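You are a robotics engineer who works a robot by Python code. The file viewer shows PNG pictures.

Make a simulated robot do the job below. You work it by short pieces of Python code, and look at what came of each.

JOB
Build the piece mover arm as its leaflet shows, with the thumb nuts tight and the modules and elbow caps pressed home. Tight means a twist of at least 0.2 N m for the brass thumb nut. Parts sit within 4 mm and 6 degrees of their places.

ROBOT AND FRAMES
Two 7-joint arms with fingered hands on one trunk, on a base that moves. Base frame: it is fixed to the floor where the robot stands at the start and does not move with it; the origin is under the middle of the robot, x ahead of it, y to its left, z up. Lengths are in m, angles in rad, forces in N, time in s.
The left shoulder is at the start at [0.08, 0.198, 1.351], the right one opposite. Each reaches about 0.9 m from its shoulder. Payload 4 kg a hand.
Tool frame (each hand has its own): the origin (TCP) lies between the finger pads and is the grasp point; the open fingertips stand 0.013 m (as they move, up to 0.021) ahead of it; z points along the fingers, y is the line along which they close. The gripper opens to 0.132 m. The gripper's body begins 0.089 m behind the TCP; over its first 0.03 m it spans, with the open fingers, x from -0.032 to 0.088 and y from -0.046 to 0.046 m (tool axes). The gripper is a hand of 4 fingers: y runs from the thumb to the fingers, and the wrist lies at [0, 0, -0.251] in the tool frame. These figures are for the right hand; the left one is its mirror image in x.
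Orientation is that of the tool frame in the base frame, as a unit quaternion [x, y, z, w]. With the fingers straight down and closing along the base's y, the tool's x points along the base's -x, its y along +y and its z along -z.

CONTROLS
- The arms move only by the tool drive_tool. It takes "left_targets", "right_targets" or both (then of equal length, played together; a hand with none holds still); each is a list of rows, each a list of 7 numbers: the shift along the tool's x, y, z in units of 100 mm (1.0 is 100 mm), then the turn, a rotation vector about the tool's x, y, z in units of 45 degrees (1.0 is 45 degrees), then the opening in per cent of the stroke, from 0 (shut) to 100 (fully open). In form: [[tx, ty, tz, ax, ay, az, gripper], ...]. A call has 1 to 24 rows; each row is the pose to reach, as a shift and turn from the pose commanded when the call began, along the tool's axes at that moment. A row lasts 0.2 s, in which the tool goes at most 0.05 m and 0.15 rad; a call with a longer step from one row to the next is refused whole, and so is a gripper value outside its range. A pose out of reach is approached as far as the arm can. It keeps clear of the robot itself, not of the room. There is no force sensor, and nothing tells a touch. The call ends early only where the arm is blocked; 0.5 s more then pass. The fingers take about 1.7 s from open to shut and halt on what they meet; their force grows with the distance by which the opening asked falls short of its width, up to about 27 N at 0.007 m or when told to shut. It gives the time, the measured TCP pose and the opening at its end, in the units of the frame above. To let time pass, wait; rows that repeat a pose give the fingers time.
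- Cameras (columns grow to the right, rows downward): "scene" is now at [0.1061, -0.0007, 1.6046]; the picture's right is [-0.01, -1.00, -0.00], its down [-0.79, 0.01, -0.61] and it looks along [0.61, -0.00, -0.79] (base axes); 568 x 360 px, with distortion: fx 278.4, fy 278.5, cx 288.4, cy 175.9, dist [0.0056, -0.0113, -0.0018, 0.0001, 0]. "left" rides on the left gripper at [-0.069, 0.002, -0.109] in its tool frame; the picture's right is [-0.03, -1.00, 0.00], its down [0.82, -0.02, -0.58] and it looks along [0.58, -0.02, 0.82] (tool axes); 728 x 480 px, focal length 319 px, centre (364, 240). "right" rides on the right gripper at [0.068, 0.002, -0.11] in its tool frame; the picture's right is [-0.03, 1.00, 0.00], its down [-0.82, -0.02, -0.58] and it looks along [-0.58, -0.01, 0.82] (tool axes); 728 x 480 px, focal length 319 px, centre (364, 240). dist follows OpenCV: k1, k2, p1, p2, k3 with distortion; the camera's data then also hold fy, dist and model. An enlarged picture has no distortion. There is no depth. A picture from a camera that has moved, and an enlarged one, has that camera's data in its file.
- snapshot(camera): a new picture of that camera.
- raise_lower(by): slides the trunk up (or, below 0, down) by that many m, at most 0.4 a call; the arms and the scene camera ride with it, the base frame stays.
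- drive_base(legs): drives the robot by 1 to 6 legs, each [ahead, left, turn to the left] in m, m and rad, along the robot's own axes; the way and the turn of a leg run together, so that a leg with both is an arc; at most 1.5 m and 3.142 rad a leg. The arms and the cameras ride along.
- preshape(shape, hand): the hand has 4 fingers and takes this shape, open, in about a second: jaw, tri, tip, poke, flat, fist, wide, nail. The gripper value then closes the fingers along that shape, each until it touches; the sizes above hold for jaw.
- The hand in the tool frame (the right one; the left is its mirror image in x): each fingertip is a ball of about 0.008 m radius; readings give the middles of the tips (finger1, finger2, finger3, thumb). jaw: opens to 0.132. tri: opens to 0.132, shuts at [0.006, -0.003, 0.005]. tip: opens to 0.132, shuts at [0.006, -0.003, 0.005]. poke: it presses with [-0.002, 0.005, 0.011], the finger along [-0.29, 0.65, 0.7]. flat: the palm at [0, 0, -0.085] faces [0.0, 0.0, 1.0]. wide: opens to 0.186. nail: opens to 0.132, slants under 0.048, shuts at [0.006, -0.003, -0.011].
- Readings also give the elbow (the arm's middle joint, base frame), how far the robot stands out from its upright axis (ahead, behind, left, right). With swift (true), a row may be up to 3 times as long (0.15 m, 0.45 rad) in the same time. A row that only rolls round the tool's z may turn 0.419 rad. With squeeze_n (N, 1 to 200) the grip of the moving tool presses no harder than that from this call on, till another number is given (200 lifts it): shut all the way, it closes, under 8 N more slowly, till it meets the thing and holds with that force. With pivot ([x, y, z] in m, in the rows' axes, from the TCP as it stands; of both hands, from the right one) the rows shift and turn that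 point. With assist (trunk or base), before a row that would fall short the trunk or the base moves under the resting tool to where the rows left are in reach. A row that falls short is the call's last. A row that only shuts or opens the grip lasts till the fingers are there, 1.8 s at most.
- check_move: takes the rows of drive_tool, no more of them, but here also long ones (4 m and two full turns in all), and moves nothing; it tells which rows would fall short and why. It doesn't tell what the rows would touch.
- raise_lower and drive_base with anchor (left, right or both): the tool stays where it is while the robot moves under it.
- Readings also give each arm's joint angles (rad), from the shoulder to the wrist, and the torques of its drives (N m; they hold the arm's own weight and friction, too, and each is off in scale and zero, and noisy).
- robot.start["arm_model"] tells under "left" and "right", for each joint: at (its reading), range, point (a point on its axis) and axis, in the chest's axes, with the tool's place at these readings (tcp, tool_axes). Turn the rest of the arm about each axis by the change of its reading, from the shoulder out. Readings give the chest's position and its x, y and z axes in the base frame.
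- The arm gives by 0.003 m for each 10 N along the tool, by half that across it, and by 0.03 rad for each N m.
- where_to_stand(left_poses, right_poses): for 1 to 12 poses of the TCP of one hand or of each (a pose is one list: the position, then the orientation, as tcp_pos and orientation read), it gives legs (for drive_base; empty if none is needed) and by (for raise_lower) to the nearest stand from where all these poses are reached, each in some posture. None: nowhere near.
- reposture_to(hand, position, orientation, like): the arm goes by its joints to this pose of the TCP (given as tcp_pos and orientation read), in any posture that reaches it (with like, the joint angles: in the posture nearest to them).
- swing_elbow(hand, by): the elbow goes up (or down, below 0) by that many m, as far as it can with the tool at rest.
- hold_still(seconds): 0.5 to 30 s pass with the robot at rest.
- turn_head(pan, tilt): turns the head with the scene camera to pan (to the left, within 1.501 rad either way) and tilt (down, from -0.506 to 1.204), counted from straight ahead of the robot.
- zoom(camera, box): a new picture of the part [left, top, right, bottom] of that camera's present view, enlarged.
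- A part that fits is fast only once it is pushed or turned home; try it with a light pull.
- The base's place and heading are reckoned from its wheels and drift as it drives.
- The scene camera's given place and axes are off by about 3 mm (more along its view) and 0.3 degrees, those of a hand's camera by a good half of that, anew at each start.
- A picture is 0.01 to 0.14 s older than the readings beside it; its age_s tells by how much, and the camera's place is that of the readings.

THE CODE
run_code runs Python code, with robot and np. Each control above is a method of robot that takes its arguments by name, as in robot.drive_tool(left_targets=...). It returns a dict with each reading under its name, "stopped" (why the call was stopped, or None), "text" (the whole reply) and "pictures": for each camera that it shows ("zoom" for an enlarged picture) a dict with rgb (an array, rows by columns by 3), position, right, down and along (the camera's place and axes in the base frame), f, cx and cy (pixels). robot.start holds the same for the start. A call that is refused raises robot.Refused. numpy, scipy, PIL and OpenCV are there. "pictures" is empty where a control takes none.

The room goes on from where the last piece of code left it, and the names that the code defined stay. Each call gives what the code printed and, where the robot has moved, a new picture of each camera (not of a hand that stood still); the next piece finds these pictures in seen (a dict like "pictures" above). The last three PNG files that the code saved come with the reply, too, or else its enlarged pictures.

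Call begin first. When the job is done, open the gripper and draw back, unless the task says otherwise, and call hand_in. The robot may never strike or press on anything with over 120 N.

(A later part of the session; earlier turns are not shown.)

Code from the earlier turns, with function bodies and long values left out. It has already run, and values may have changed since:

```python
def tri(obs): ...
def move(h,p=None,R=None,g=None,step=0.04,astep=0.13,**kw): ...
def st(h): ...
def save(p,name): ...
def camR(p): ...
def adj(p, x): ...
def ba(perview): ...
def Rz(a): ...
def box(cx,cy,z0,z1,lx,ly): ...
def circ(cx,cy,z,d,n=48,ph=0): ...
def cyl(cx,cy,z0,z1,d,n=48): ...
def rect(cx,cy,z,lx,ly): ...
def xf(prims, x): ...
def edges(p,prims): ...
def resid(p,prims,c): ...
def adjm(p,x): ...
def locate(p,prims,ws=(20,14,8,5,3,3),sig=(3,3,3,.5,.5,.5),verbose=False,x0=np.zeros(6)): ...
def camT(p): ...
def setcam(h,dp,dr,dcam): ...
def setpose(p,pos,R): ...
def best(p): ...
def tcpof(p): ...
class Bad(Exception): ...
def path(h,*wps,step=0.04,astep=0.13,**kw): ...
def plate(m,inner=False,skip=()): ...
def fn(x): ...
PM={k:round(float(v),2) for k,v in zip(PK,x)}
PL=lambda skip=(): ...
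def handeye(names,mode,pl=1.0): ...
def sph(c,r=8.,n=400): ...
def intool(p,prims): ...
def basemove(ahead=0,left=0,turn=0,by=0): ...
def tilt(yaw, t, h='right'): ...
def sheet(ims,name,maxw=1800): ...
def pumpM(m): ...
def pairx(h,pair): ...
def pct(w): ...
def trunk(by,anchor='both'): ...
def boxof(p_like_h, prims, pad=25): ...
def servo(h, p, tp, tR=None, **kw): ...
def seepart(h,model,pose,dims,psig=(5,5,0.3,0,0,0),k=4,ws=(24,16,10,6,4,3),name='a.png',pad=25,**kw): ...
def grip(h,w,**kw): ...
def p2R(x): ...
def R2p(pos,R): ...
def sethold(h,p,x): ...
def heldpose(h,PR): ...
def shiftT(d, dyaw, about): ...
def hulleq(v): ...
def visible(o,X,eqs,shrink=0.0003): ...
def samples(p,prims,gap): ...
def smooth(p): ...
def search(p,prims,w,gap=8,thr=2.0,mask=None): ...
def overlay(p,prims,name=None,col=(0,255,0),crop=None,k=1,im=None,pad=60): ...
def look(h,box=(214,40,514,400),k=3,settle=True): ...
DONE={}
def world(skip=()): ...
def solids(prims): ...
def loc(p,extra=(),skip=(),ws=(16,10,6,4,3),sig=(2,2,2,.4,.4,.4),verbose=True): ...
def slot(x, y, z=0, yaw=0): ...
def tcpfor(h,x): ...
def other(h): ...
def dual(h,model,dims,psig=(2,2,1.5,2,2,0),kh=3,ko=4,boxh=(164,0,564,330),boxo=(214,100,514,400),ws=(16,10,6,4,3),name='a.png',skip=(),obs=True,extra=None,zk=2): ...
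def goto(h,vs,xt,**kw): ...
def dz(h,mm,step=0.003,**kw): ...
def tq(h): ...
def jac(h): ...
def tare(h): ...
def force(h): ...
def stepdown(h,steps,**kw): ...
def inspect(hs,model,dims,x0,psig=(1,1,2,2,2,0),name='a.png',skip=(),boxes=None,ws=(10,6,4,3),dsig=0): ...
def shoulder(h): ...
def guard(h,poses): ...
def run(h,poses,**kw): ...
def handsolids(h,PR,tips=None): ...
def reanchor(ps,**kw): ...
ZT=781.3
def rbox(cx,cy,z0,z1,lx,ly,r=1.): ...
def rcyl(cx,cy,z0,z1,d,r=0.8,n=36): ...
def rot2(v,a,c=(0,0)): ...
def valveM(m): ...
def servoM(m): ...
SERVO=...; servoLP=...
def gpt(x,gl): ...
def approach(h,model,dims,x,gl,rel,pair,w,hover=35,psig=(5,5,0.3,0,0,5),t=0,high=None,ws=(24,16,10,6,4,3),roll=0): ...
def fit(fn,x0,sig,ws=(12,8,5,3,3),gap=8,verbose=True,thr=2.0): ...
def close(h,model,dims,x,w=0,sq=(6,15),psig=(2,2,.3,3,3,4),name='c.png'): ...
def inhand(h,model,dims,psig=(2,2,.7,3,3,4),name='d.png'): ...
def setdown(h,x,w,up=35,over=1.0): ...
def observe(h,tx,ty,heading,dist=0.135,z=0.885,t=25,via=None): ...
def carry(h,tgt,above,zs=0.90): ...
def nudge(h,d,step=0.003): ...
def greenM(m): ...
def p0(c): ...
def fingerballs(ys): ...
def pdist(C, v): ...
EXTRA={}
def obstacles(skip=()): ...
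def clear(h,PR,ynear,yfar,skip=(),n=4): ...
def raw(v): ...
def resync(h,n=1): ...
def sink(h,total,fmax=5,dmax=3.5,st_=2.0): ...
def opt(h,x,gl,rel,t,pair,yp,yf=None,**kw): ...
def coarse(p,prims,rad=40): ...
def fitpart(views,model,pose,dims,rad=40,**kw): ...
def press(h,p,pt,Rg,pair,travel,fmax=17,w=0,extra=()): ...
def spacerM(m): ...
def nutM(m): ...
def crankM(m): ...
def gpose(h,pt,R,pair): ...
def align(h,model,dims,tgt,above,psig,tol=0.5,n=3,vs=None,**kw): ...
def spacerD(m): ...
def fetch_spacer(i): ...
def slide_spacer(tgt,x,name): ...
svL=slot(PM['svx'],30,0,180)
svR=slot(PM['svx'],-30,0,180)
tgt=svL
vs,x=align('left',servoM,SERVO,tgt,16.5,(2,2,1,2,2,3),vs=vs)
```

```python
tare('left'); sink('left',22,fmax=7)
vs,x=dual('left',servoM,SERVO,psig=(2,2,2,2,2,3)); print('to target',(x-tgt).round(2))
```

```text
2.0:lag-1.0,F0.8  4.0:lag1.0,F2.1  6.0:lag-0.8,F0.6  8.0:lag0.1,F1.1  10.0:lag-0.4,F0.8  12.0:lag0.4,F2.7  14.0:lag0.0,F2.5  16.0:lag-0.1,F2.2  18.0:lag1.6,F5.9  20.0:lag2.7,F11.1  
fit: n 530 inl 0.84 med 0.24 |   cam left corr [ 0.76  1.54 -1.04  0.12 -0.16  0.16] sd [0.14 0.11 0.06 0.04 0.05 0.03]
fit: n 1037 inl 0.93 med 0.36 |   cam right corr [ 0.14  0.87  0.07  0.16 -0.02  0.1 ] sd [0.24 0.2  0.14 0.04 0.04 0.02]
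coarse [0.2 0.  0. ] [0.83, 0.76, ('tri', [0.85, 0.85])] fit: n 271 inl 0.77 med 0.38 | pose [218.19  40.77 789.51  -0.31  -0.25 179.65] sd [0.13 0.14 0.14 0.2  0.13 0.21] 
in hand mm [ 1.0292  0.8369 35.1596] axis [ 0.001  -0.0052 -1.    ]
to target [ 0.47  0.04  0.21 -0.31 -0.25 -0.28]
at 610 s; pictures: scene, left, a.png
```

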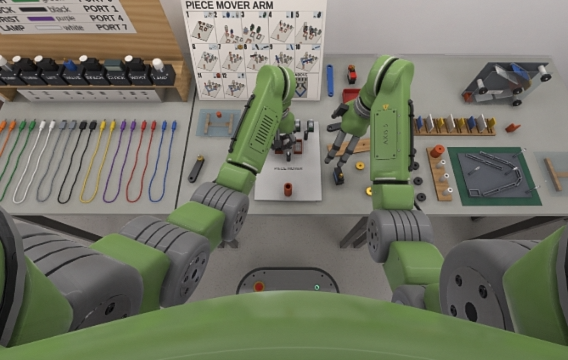

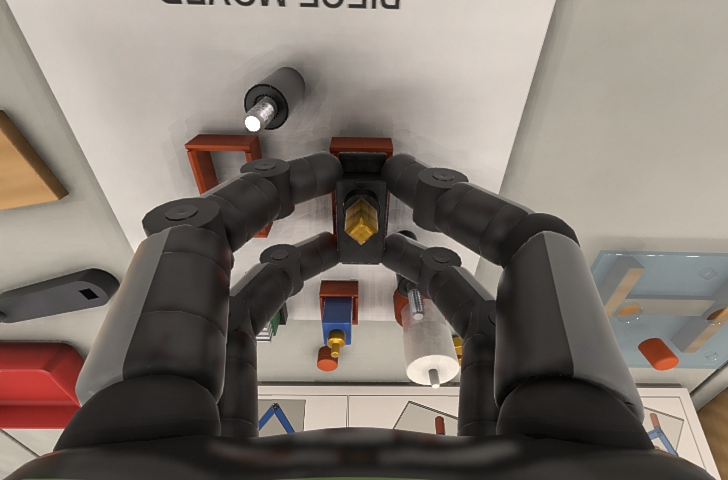

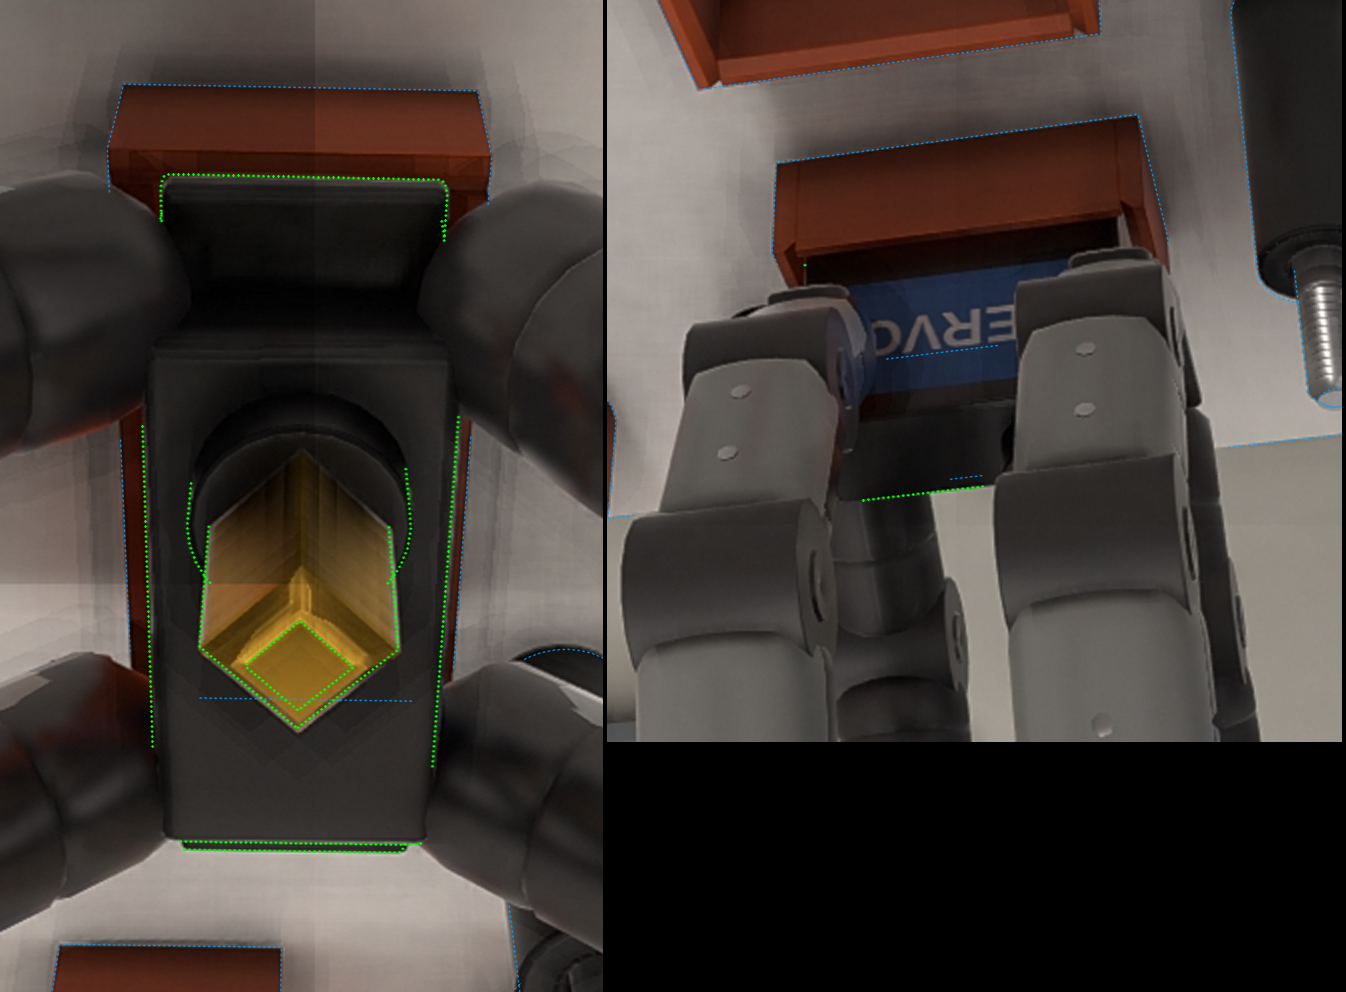

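```python
dz('left',2.5); grip('left',27,squeeze_n=200); dz('left',50,step=0.01)
vs,x,d=inspect(['left','right'],servoM,SERVO,tgt,psig=(1,1,1,1,1,1)); print((x-tgt).round(2)); DONE['svLp']=(servoM,SERVO,x)
dz('left',25,step=0.015); observe('left',0.218,-0.02,-85,dist=0.19,t=15,z=0.90)
path('right',([0.15,-0.16,0.905],tilt(35,0),100),([0.10,-0.15,0.89],tilt(10,0),None))
p,svRP=seepart('right',servoM,np.array([112.7,-141,ZT,0,0,190.]),SERVO,psig=(5,5,.3,0,0,8),name='c.png')
svRP=approach('right',servoM,SERVO,svRP,[1,0,30],-180,'all',32,hover=45); st('right')
```

```text
fit: n 762 inl 0.85 med 0.31 |   cam left corr [ 0.64  0.89  0.26  0.14 -0.11  0.2 ] sd [0.15 0.16 0.06 0.04 0.04 0.02]
fit: n 1139 inl 0.93 med 0.40 |   cam right corr [-0.04  1.09  0.77  0.16 -0.02  0.11] sd [0.23 0.19 0.13 0.04 0.04 0.02]
coarse [0.3 0.4 0.3] [0.86, 0.79] fit: n 491 inl 0.82 med 0.49 | pose [217.98  40.82 789.65  -0.25   0.18 179.8 ] sd [0.08 0.11 0.08 0.16 0.11 0.14] 
[ 0.26  0.1   0.35 -0.25  0.18 -0.13]
coarse [-0.4  0.1  0. ] [0.82] fit: n 317 inl 0.70 med 0.78 | pose [ 112.4  -140.83  781.13    0.      0.    190.74] sd [0.1  0.05 0.23 0.   0.   0.17] 
coarse [ 0.4 -0.6  0. ] [0.75] fit: n 366 inl 0.70 med 0.82 | pose [ 112.93 -141.54  780.96    0.      0.    190.42] sd [0.08 0.03 0.21 0.   0.   0.14] 
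coarse [-1.2  0.1  0. ] [0.73] fit: n 462 inl 0.68 med 0.82 | pose [ 112.15 -141.35  780.33    0.      0.    190.29] sd [0.07 0.03 0.11 0.   0.   0.11] 
rest [ 0.53 -0.14 -3.05]
right t 632.1 pos [ 0.1125 -0.1424  0.8159] err mm [ 0.1063 -0.0646  0.3036] rot err deg [ 0.0843  0.1654 -0.1431] w 0.0326 q [-0.131, -0.201, 0.499, 1.573, 2.243, 2.381, 0.637]
at 632 s; pictures: scene, right, left, c.png, a.png, b.png
```

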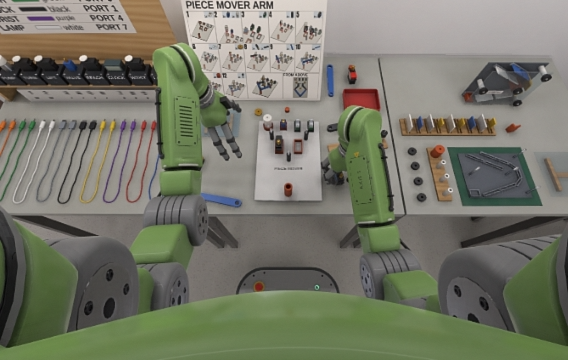

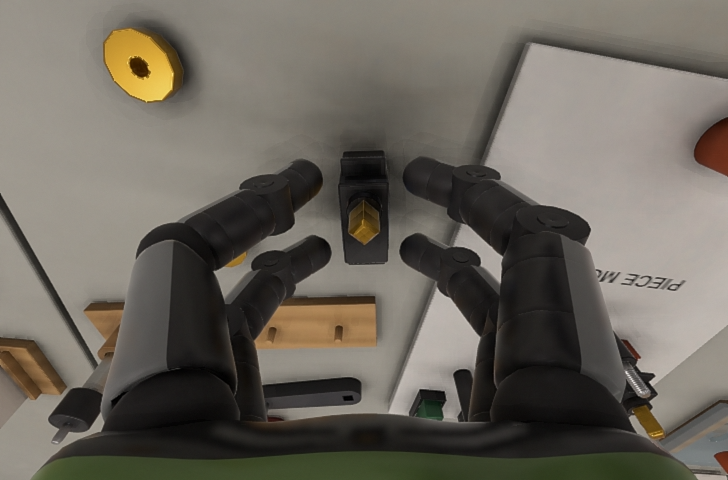

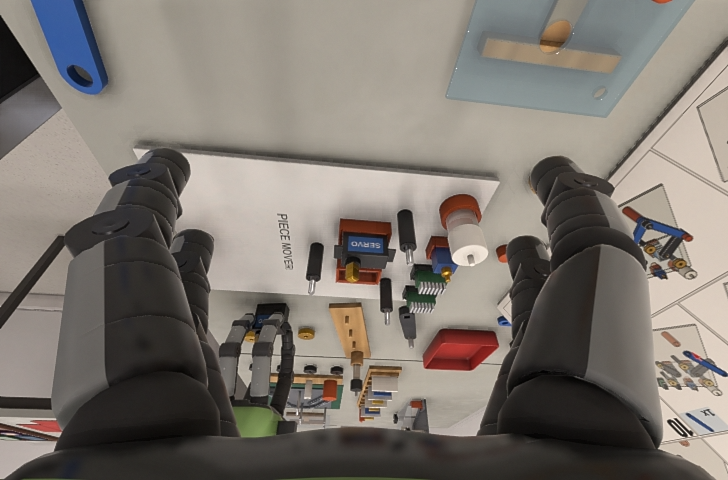

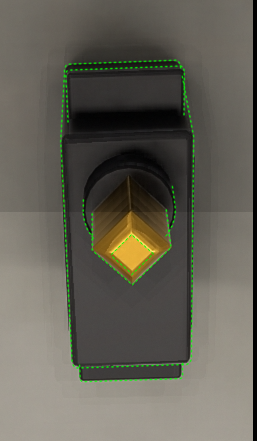

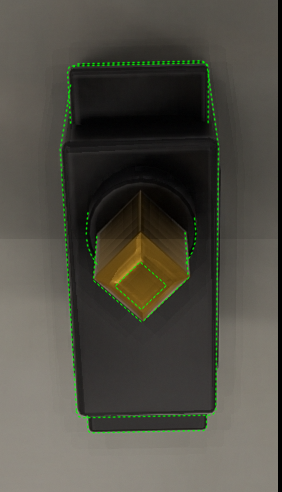

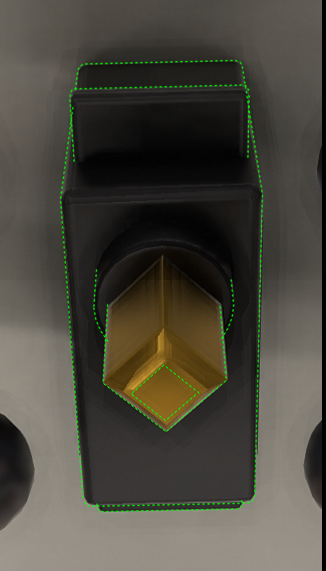

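```python
x=close('right',servoM,SERVO,svRP,w=13,sq=(6,14))
dz('right',15,step=0.005); x=inhand('right',servoM,SERVO)
tgt=svR
dz('right',60,step=0.02); carry('right',tgt,24,zs=0.905)
vs,x=dual('right',servoM,SERVO,psig=(2,2,1,2,2,3)); print('to target',(x-tgt).round(2))
vs,x=align('right',servoM,SERVO,tgt,16.5,(2,2,1,2,2,3),vs=vs)
```

```text
width 0.0186 [[0.0177, 0.0166, 0.0046], [-0.0184, 0.0158, 0.0044], [-0.018, -0.0158, 0.0043], [0.0196, -0.0148, 0.0055]]
width 0.0176 [[0.0184, 0.0158, 0.0038], [-0.0185, 0.0149, 0.0048], [-0.0176, -0.0157, 0.0048], [0.0186, -0.0138, 0.0034]]
coarse [1.4 0.5 0. ] [0.66] fit: n 393 inl 0.60 med 1.05 | pose [ 113.41 -140.8   780.45    0.17    0.17  189.08] sd [0.08 0.09 0.14 0.12 0.08 0.15] 
in hand mm [-1.6434  1.2811 35.2573] axis [-0.0029 -0.0054 -1.    ]
coarse [ 0.  -0.1  0. ] [0.73] fit: n 410 inl 0.70 med 0.38 | pose [ 113.17 -140.18  796.7     0.15   -0.55 -171.12] sd [0.07 0.08 0.1  0.11 0.08 0.11] 
in hand mm [-1.2661  1.0061 34.0697] axis [ 0.0096 -0.003  -0.9999]
fit: n 655 inl 0.84 med 0.44 |   cam right corr [ 0.54  0.94  0.37  0.19 -0.04 -0.05] sd [0.24 0.16 0.09 0.05 0.07 0.04]
fit: n 1070 inl 0.87 med 0.46 |   cam left corr [ 1.98 -0.23  0.2   0.09 -0.25  0.1 ] sd [0.22 0.19 0.16 0.04 0.04 0.02]
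coarse [-0.  0.  0.] [0.75, 0.87] fit: n 392 inl 0.83 med 0.52 | pose [ 217.11  -19.11  813.76    0.27    0.72 -180.09] sd [0.08 0.11 0.11 0.16 0.1  0.16] 
in hand mm [-0.9959  1.1643 33.8449] axis [ 0.0026 -0.0066 -1.    ]
to target [  -0.53    0.17   24.46    0.27    0.72 -360.02]
fit: n 718 inl 0.83 med 0.41 |   cam right corr [-0.37  1.01  0.23  0.21 -0.03  0.  ] sd [0.21 0.14 0.08 0.04 0.06 0.03]
fit: n 1063 inl 0.87 med 0.45 |   cam left corr [ 2.04 -0.23  0.21  0.09 -0.25  0.1 ] sd [0.22 0.19 0.16 0.04 0.04 0.02]
coarse [ 0.1  0.  -0.2] [0.79, 0.74] fit: n 384 inl 0.82 med 0.46 | pose [217.6  -18.66 805.18   0.7    0.16 180.06] sd [0.08 0.12 0.1  0.16 0.1  0.15] 
in hand mm [-1.0657  1.4971 34.0234] axis [ 0.0044 -0.015  -0.9999]
>> to target [-0.05  0.62 15.88  0.7   0.16  0.13]
fit: n 699 inl 0.86 med 0.37 |   cam right corr [-0.42  0.83  0.04  0.19 -0.01 -0.12] sd [0.2  0.15 0.08 0.04 0.06 0.03]
fit: n 1063 inl 0.87 med 0.44 |   cam left corr [ 2.01 -0.2   0.2   0.09 -0.25  0.1 ] sd [0.22 0.19 0.16 0.04 0.04 0.02]
coarse [-0.  0.  0.] [0.77, 0.78] fit: n 382 inl 0.81 med 0.51 | pose [ 217.94  -19.37  806.23   -0.3    -0.27 -179.97] sd [0.08 0.11 0.1  0.16 0.1  0.15] 
in hand mm [-1.0614  1.4976 34.0138] axis [ 0.0045 -0.0155 -0.9999]
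>> to target [ 0.29 -0.09 16.93 -0.3  -0.27  0.1 ]
at 646 s; pictures: scene, right, c.png, d.png, a.png
```

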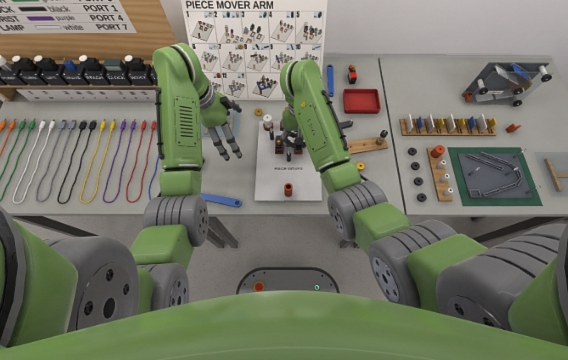

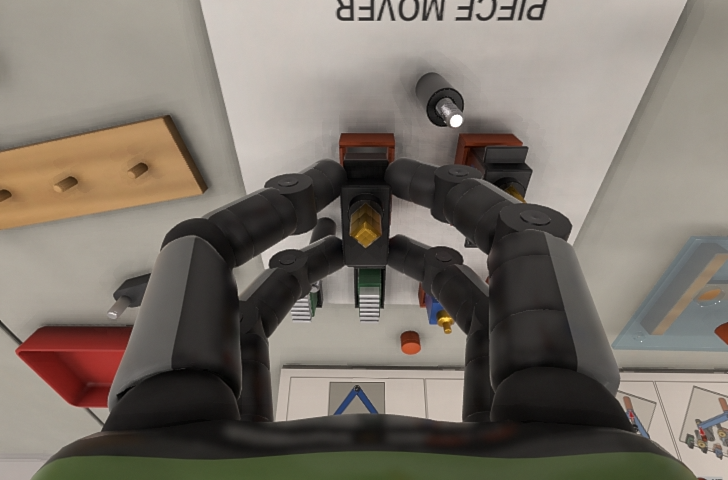

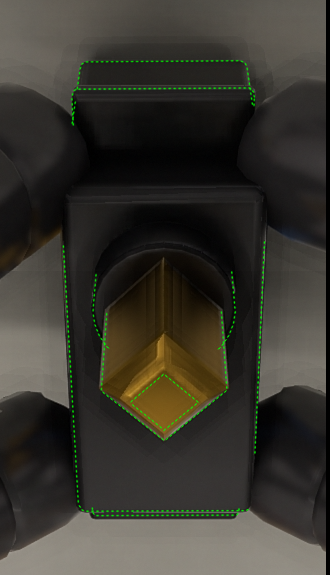

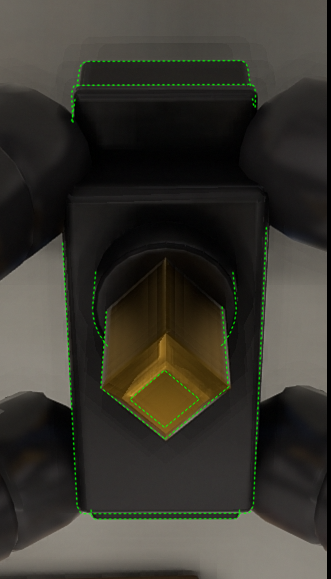

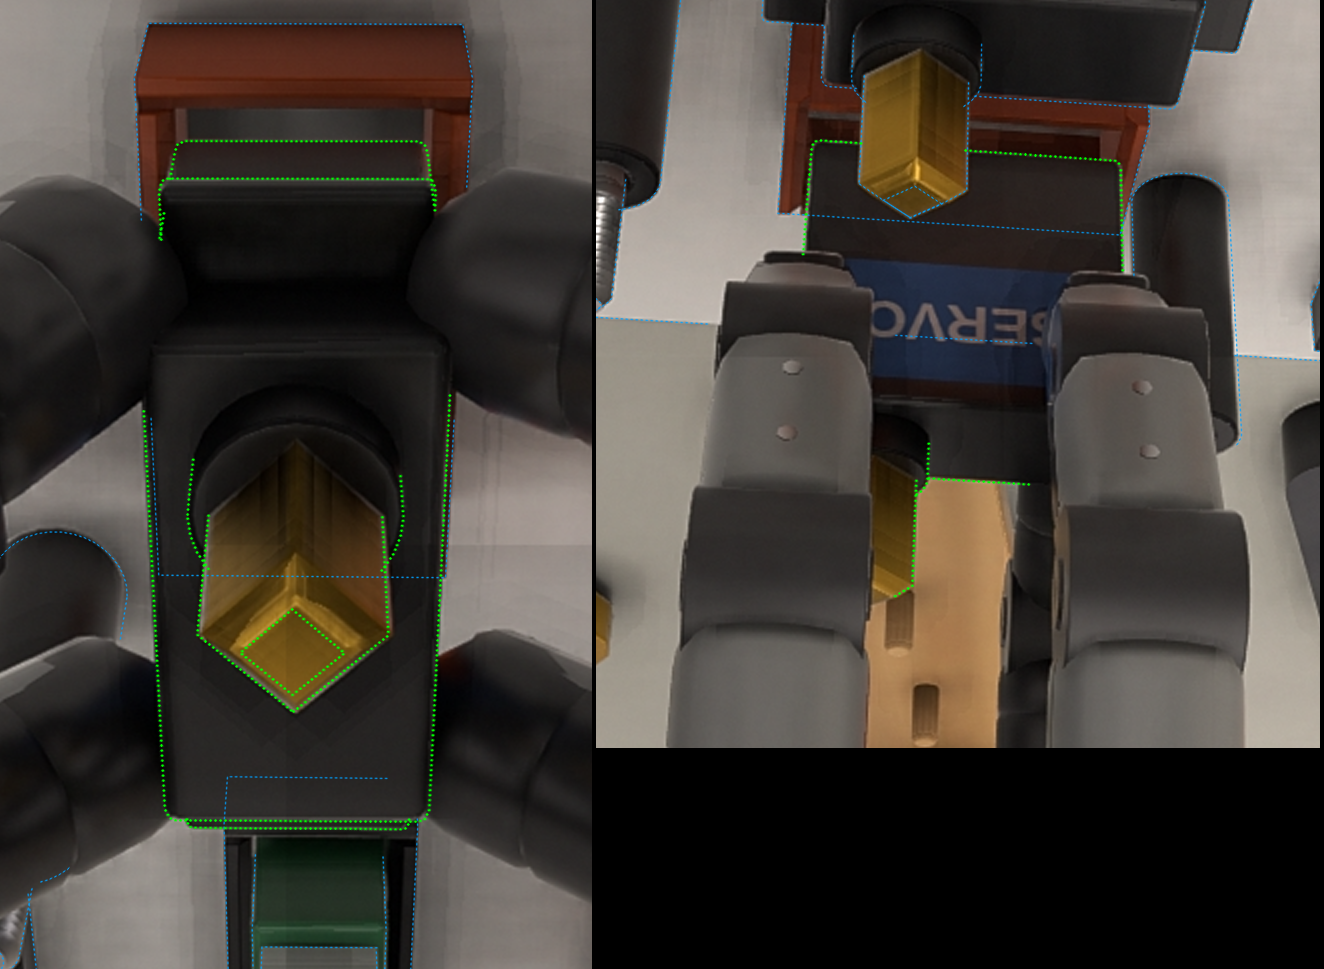

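```python
tare('right'); sink('right',24,fmax=7)
vs,x=dual('right',servoM,SERVO,psig=(2,2,2,2,2,3)); print('to target',(x-tgt).round(2))
assert abs(x[2]-tgt[2])<1
dz('right',2.5); grip('right',27,squeeze_n=200); dz('right',55,step=0.01)
vs,x,d=inspect(['right','left'],servoM,SERVO,tgt,psig=(1,1,1,1,1,1)); print((x-tgt).round(2)); DONE['svRp']=(servoM,SERVO,x)
path('right',([0.21,-0.03,0.92],None,100),([0.2,-0.18,0.92],tilt(40,0),None))
move('left',[0.24,0.228,0.895],tilt(0,0,'left'))
A=look('left',(174,60,554,360),4); save(A,'b.png')
move('left',[0.30,0.165,0.90],tilt(70,0,'left'))
B=look('left',(174,60,554,380),4); save(B,'c.png'); st('left')
```

```text
2.0:lag-0.4,F0.7  4.0:lag1.0,F1.5  6.0:lag1.5,F0.3  8.0:lag0.9,F0.6  10.0:lag0.3,F-0.0  12.0:lag-0.8,F1.1  14.0:lag0.4,F0.7  16.0:lag-0.0,F0.4  18.0:lag2.3,F3.3  20.0:lag4.0,F7.0  
fit: n 645 inl 0.84 med 0.38 |   cam right corr [-0.08  1.02 -0.67  0.23  0.06 -0.04] sd [0.15 0.11 0.07 0.04 0.05 0.03]
fit: n 1033 inl 0.88 med 0.47 |   cam left corr [ 1.89  0.56  0.31  0.05 -0.2   0.1 ] sd [0.22 0.2  0.16 0.04 0.04 0.02]
coarse [0.1 0.  0.1] [0.81, 0.78] fit: n 301 inl 0.75 med 0.65 | pose [ 217.23  -19.3   789.69    0.51    0.07 -179.82] sd [0.14 0.16 0.15 0.22 0.13 0.18] 
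in hand mm [-0.7649  1.9522 33.6285] axis [-0.0023 -0.0274 -0.9996]
to target [  -0.41   -0.02    0.39    0.51    0.07 -359.75]
fit: n 816 inl 0.85 med 0.36 |   cam right corr [-0.78  0.61  0.3   0.23  0.03 -0.02] sd [0.19 0.17 0.07 0.04 0.05 0.03]
fit: n 1144 inl 0.87 med 0.43 |   cam left corr [ 2.03  0.58  0.3   0.07 -0.21  0.09] sd [0.22 0.17 0.14 0.03 0.04 0.02]
coarse [-0.2 -0.4  0.1] [0.86, 0.75] fit: n 464 inl 0.77 med 0.55 | pose [217.3  -19.35 789.63   0.23   0.16 180.2 ] sd [0.09 0.12 0.09 0.17 0.11 0.16] 
[-0.34 -0.08  0.33  0.23  0.16  0.27]
left t 665.5 pos [0.3022 0.1661 0.8993] err mm [ 2.2016  1.0781 -0.7   ] rot err deg [ 0.35    0.2959 -0.2284] w 0.1317 q [-0.082, 0.644, 0.115, 1.112, 2.229, 2.4, 1.951]
at 665 s; pictures: scene, right, left, a.png, b.png, c.png
```

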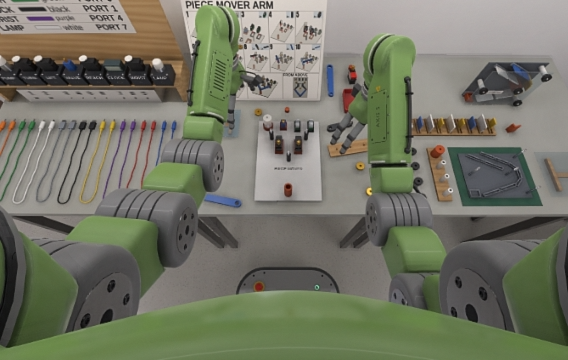

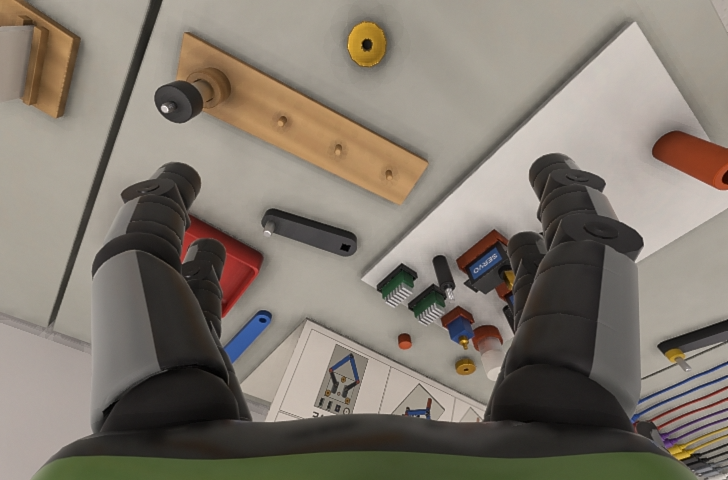

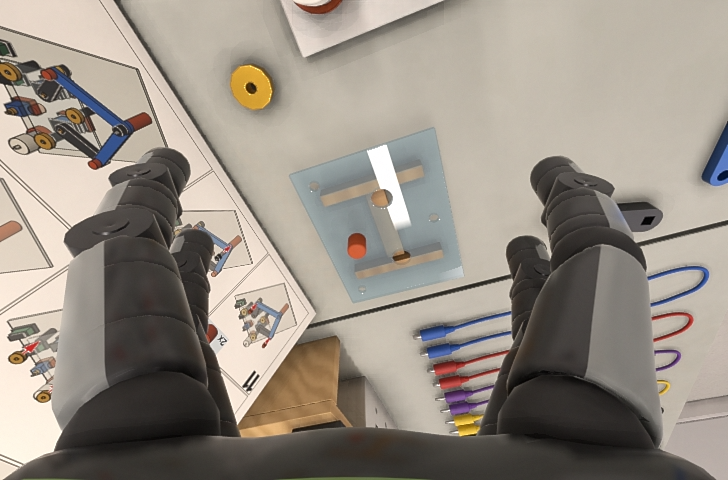

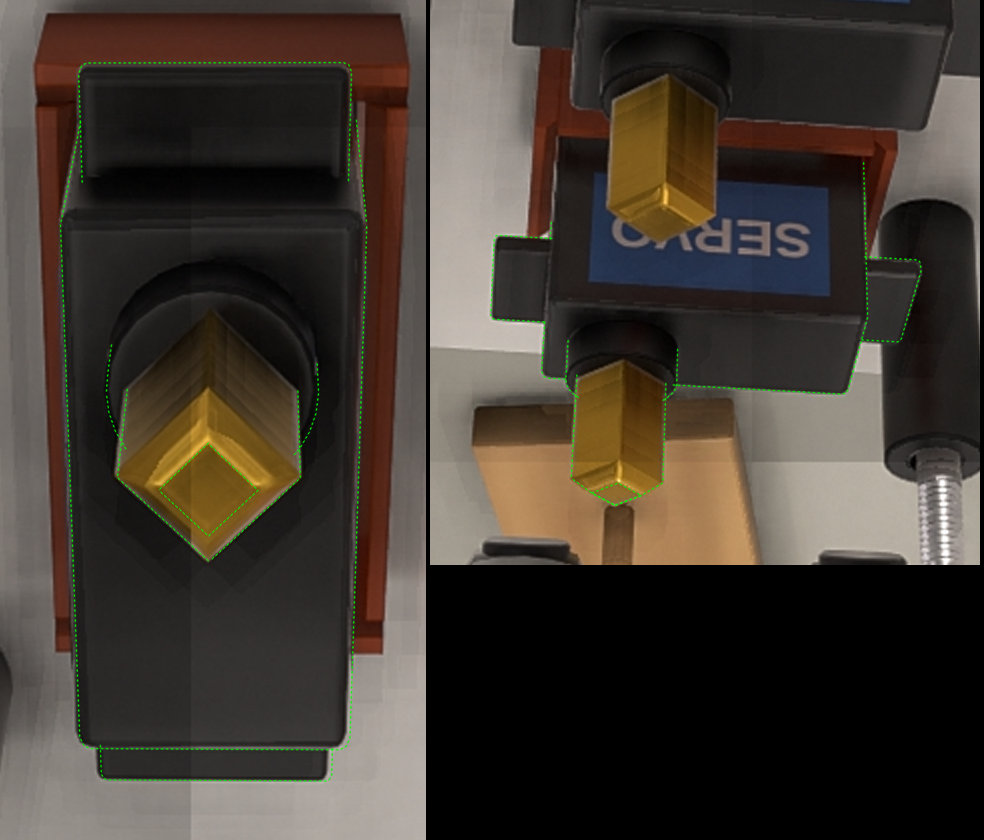

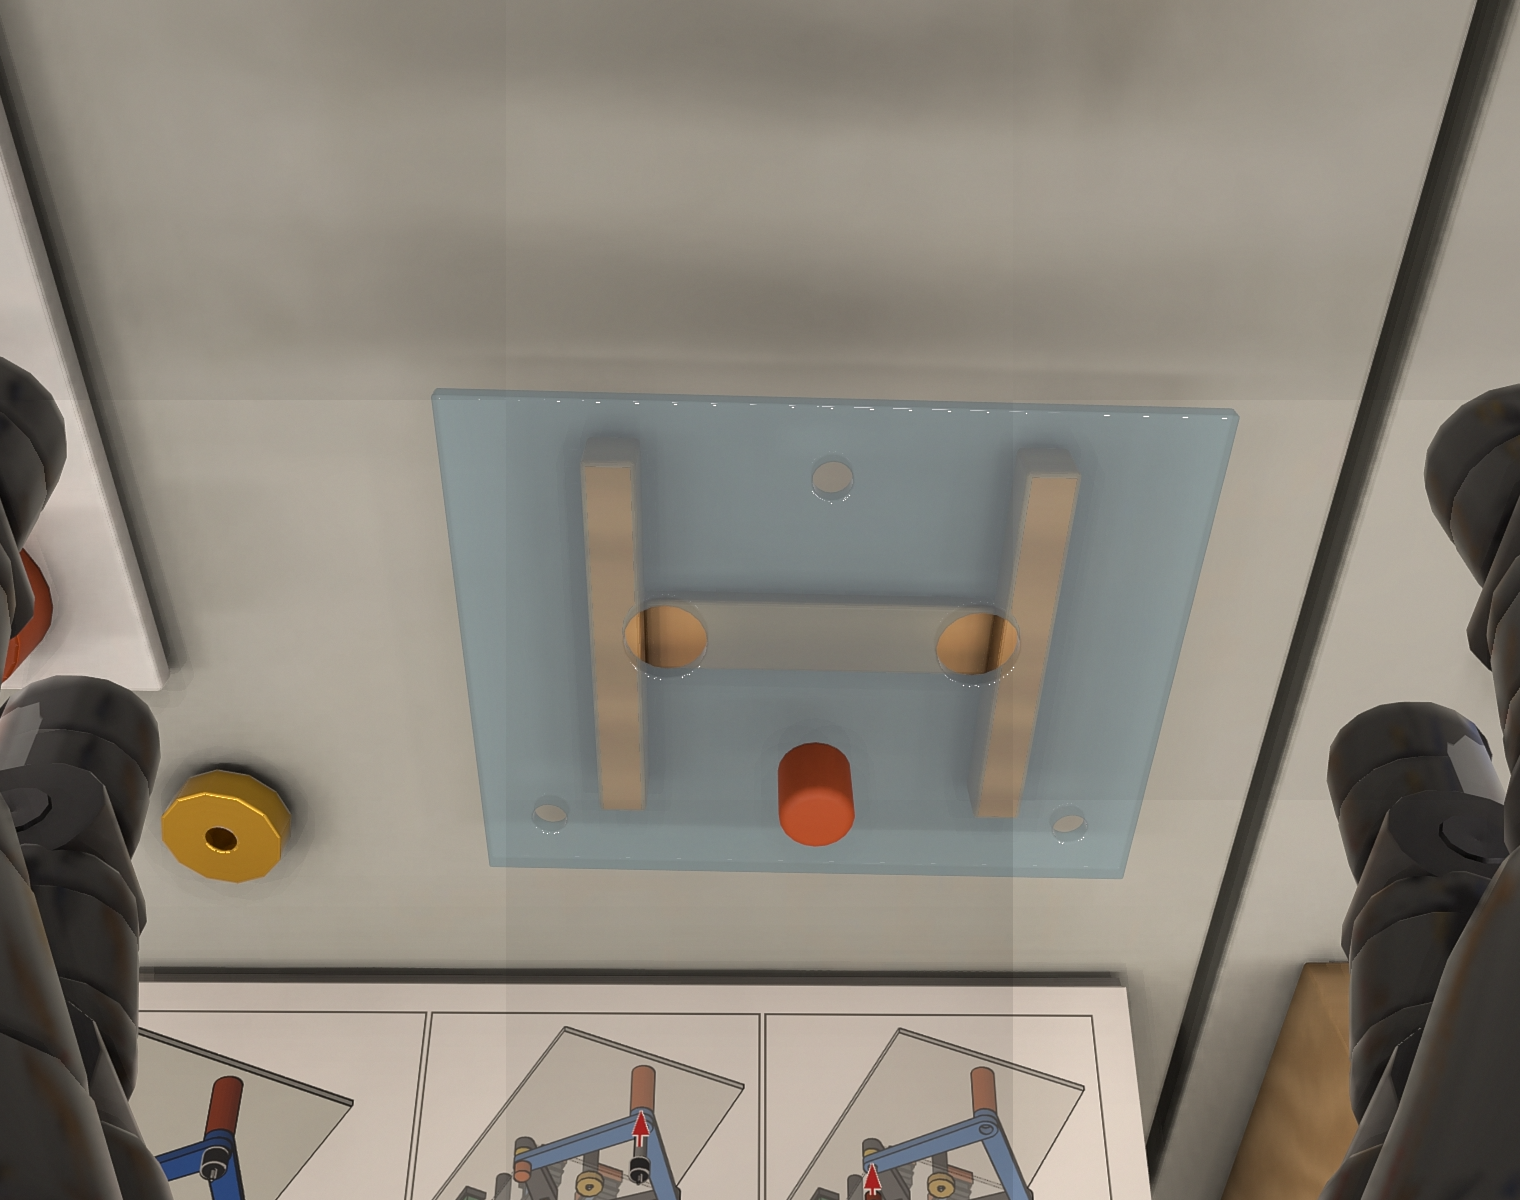

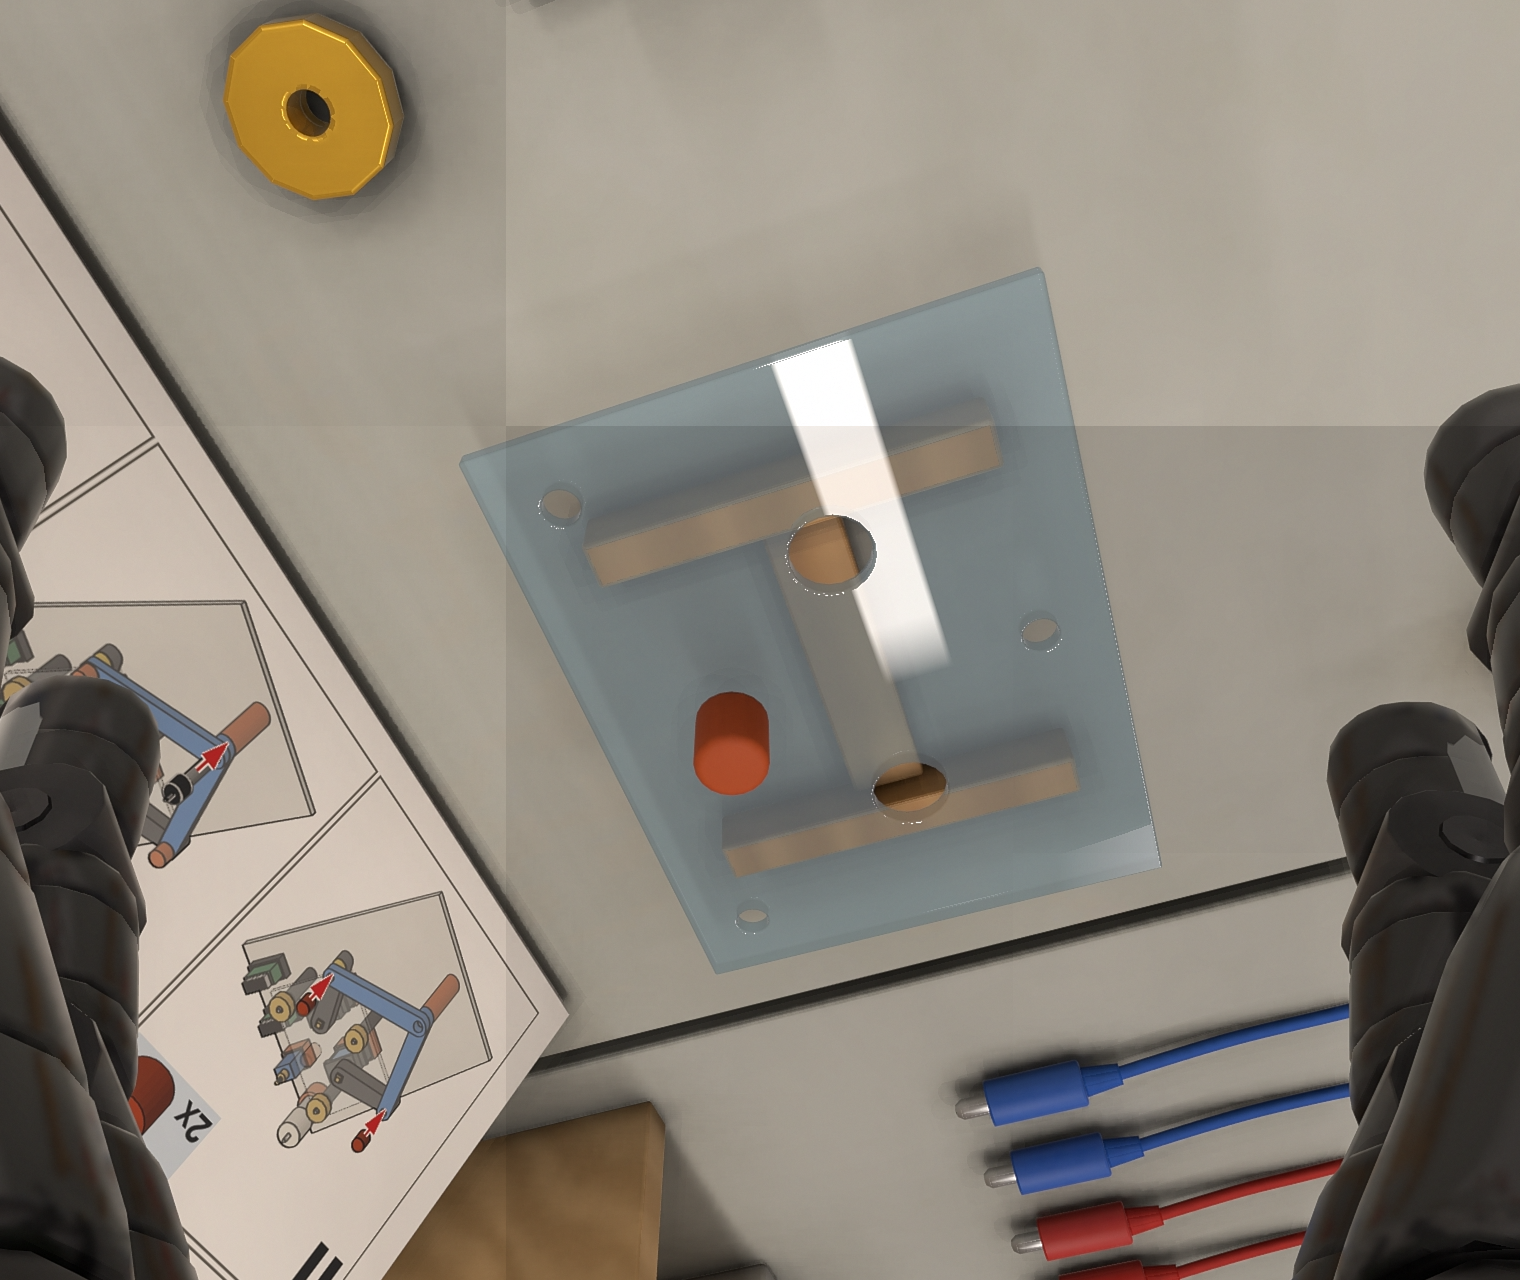

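```python
pts=dict(FR=((432,397),(1044,276)),FL=((1239,417),(1161,868)),BL=((1123,879),(717,974)),BR=((490,866),(459,465)),hF=((832,481),(1041,633)),hR=((550,816),(560,508)),hL=((1069,826),(752,917)),knob=((816,819),(731,765)),bR=((665,640),(831,555)),bL=((978,648),(911,792)),nut=((221,839),(308,113)))
DP={k:tri([(A,*a),(B,*b)]) for k,(a,b) in pts.items()}
for k,v in DP.items(): print(k,(v[0]*1000).round(1),v[1])
```

```text
FR [253.8 175.  795.6] [0.26, 0.26]
FL [254.9 312.7 795.3] [0.53, 0.53]
BL [360.9 312.2 795.1] [0.25, 0.25]
BR [359.8 174.  795. ] [0.29, 0.29]
hF [268.1 243.5 794.7] [0.2, 0.2]
hR [346.4 187.9 794.1] [0.4, 0.4]
hL [347.2 298.5 793.7] [0.27, 0.27]
knob [332.5 243.  810.4] [0.18, 0.18]
bR [302.  213.3 794.6] [0.44, 0.44]
bL [302.5 273.6 794.8] [0.43, 0.43]
nut [357.3 114.7 790.1] [0.14, 0.14]
at 665 s; pictures: none, as the robot has not moved
```

```python
def deckM(m):
    # origin: between the back stud holes, on the underside
    pr=[('hull',box(m['cx'],0,0,m['h'],m['l'],m['w'])),('hull',rcyl(m['kx'],0,m['h']-0.5,m['kh'],m['kd'],1.0))]
    for x,y,d in[(-78,0,m['d']),(0,55,m['d']),(0,-55,m['d']),(-44,30,m['D']),(-44,-30,m['D'])]: pr+=[('loop',circ(x,y,m['h'],d,24))]
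    return pr
deckP,DECK=fitpart([A,B],deckM,[346.8,243.2,792.3,0,0,-0.4],dict(cx=-39.3,h=3,l=106,w=138,kx=-14.2,kh=18.5,kd=14.5,d=8,D=16),psig=(2,2,1,0,0,1),dsig=dict(cx=1,l=1,w=1,kx=1,kh=1,kd=1,d=.5,D=1),ws=(8,6,4,3,3),name='a.png',gap=4,rad=0,k=1,thr=1.0)
del EXTRA['deck']
tD=slot(PM['sBx'],0,38)
print(opt('left',deckP,[DECK['cx'],0,1.2],-90,0,'all',67),opt('left',tD,[DECK['cx'],0,1.2],-90,0,'all',59),opt('left',tD,[DECK['cx'],0,1.2],-90,0,'all',65))
```

```text
fit: n 1717 inl 0.96 med 0.12 | pose [345.86 242.4  792.3    0.     0.    -0.4 ] sd [0.38 0.38 0.37 0.   0.   0.07] {'cx': -39.15, 'h': 3.0, 'l': 106.13, 'w': 138.02, 'kx': -14.11, 'kh': 18.75, 'kd': 14.79, 'd': 7.37, 'D': 16.18}
{'table': 2.5, 'leaflet': 25.0, 'plate': 97.2} {'valve': 8.5, 'G1': 8.7, 'spF': 11.6} {'valve': 4.1, 'G1': 4.2, 'spF': 16.1}
at 665 s; pictures: a.png
```

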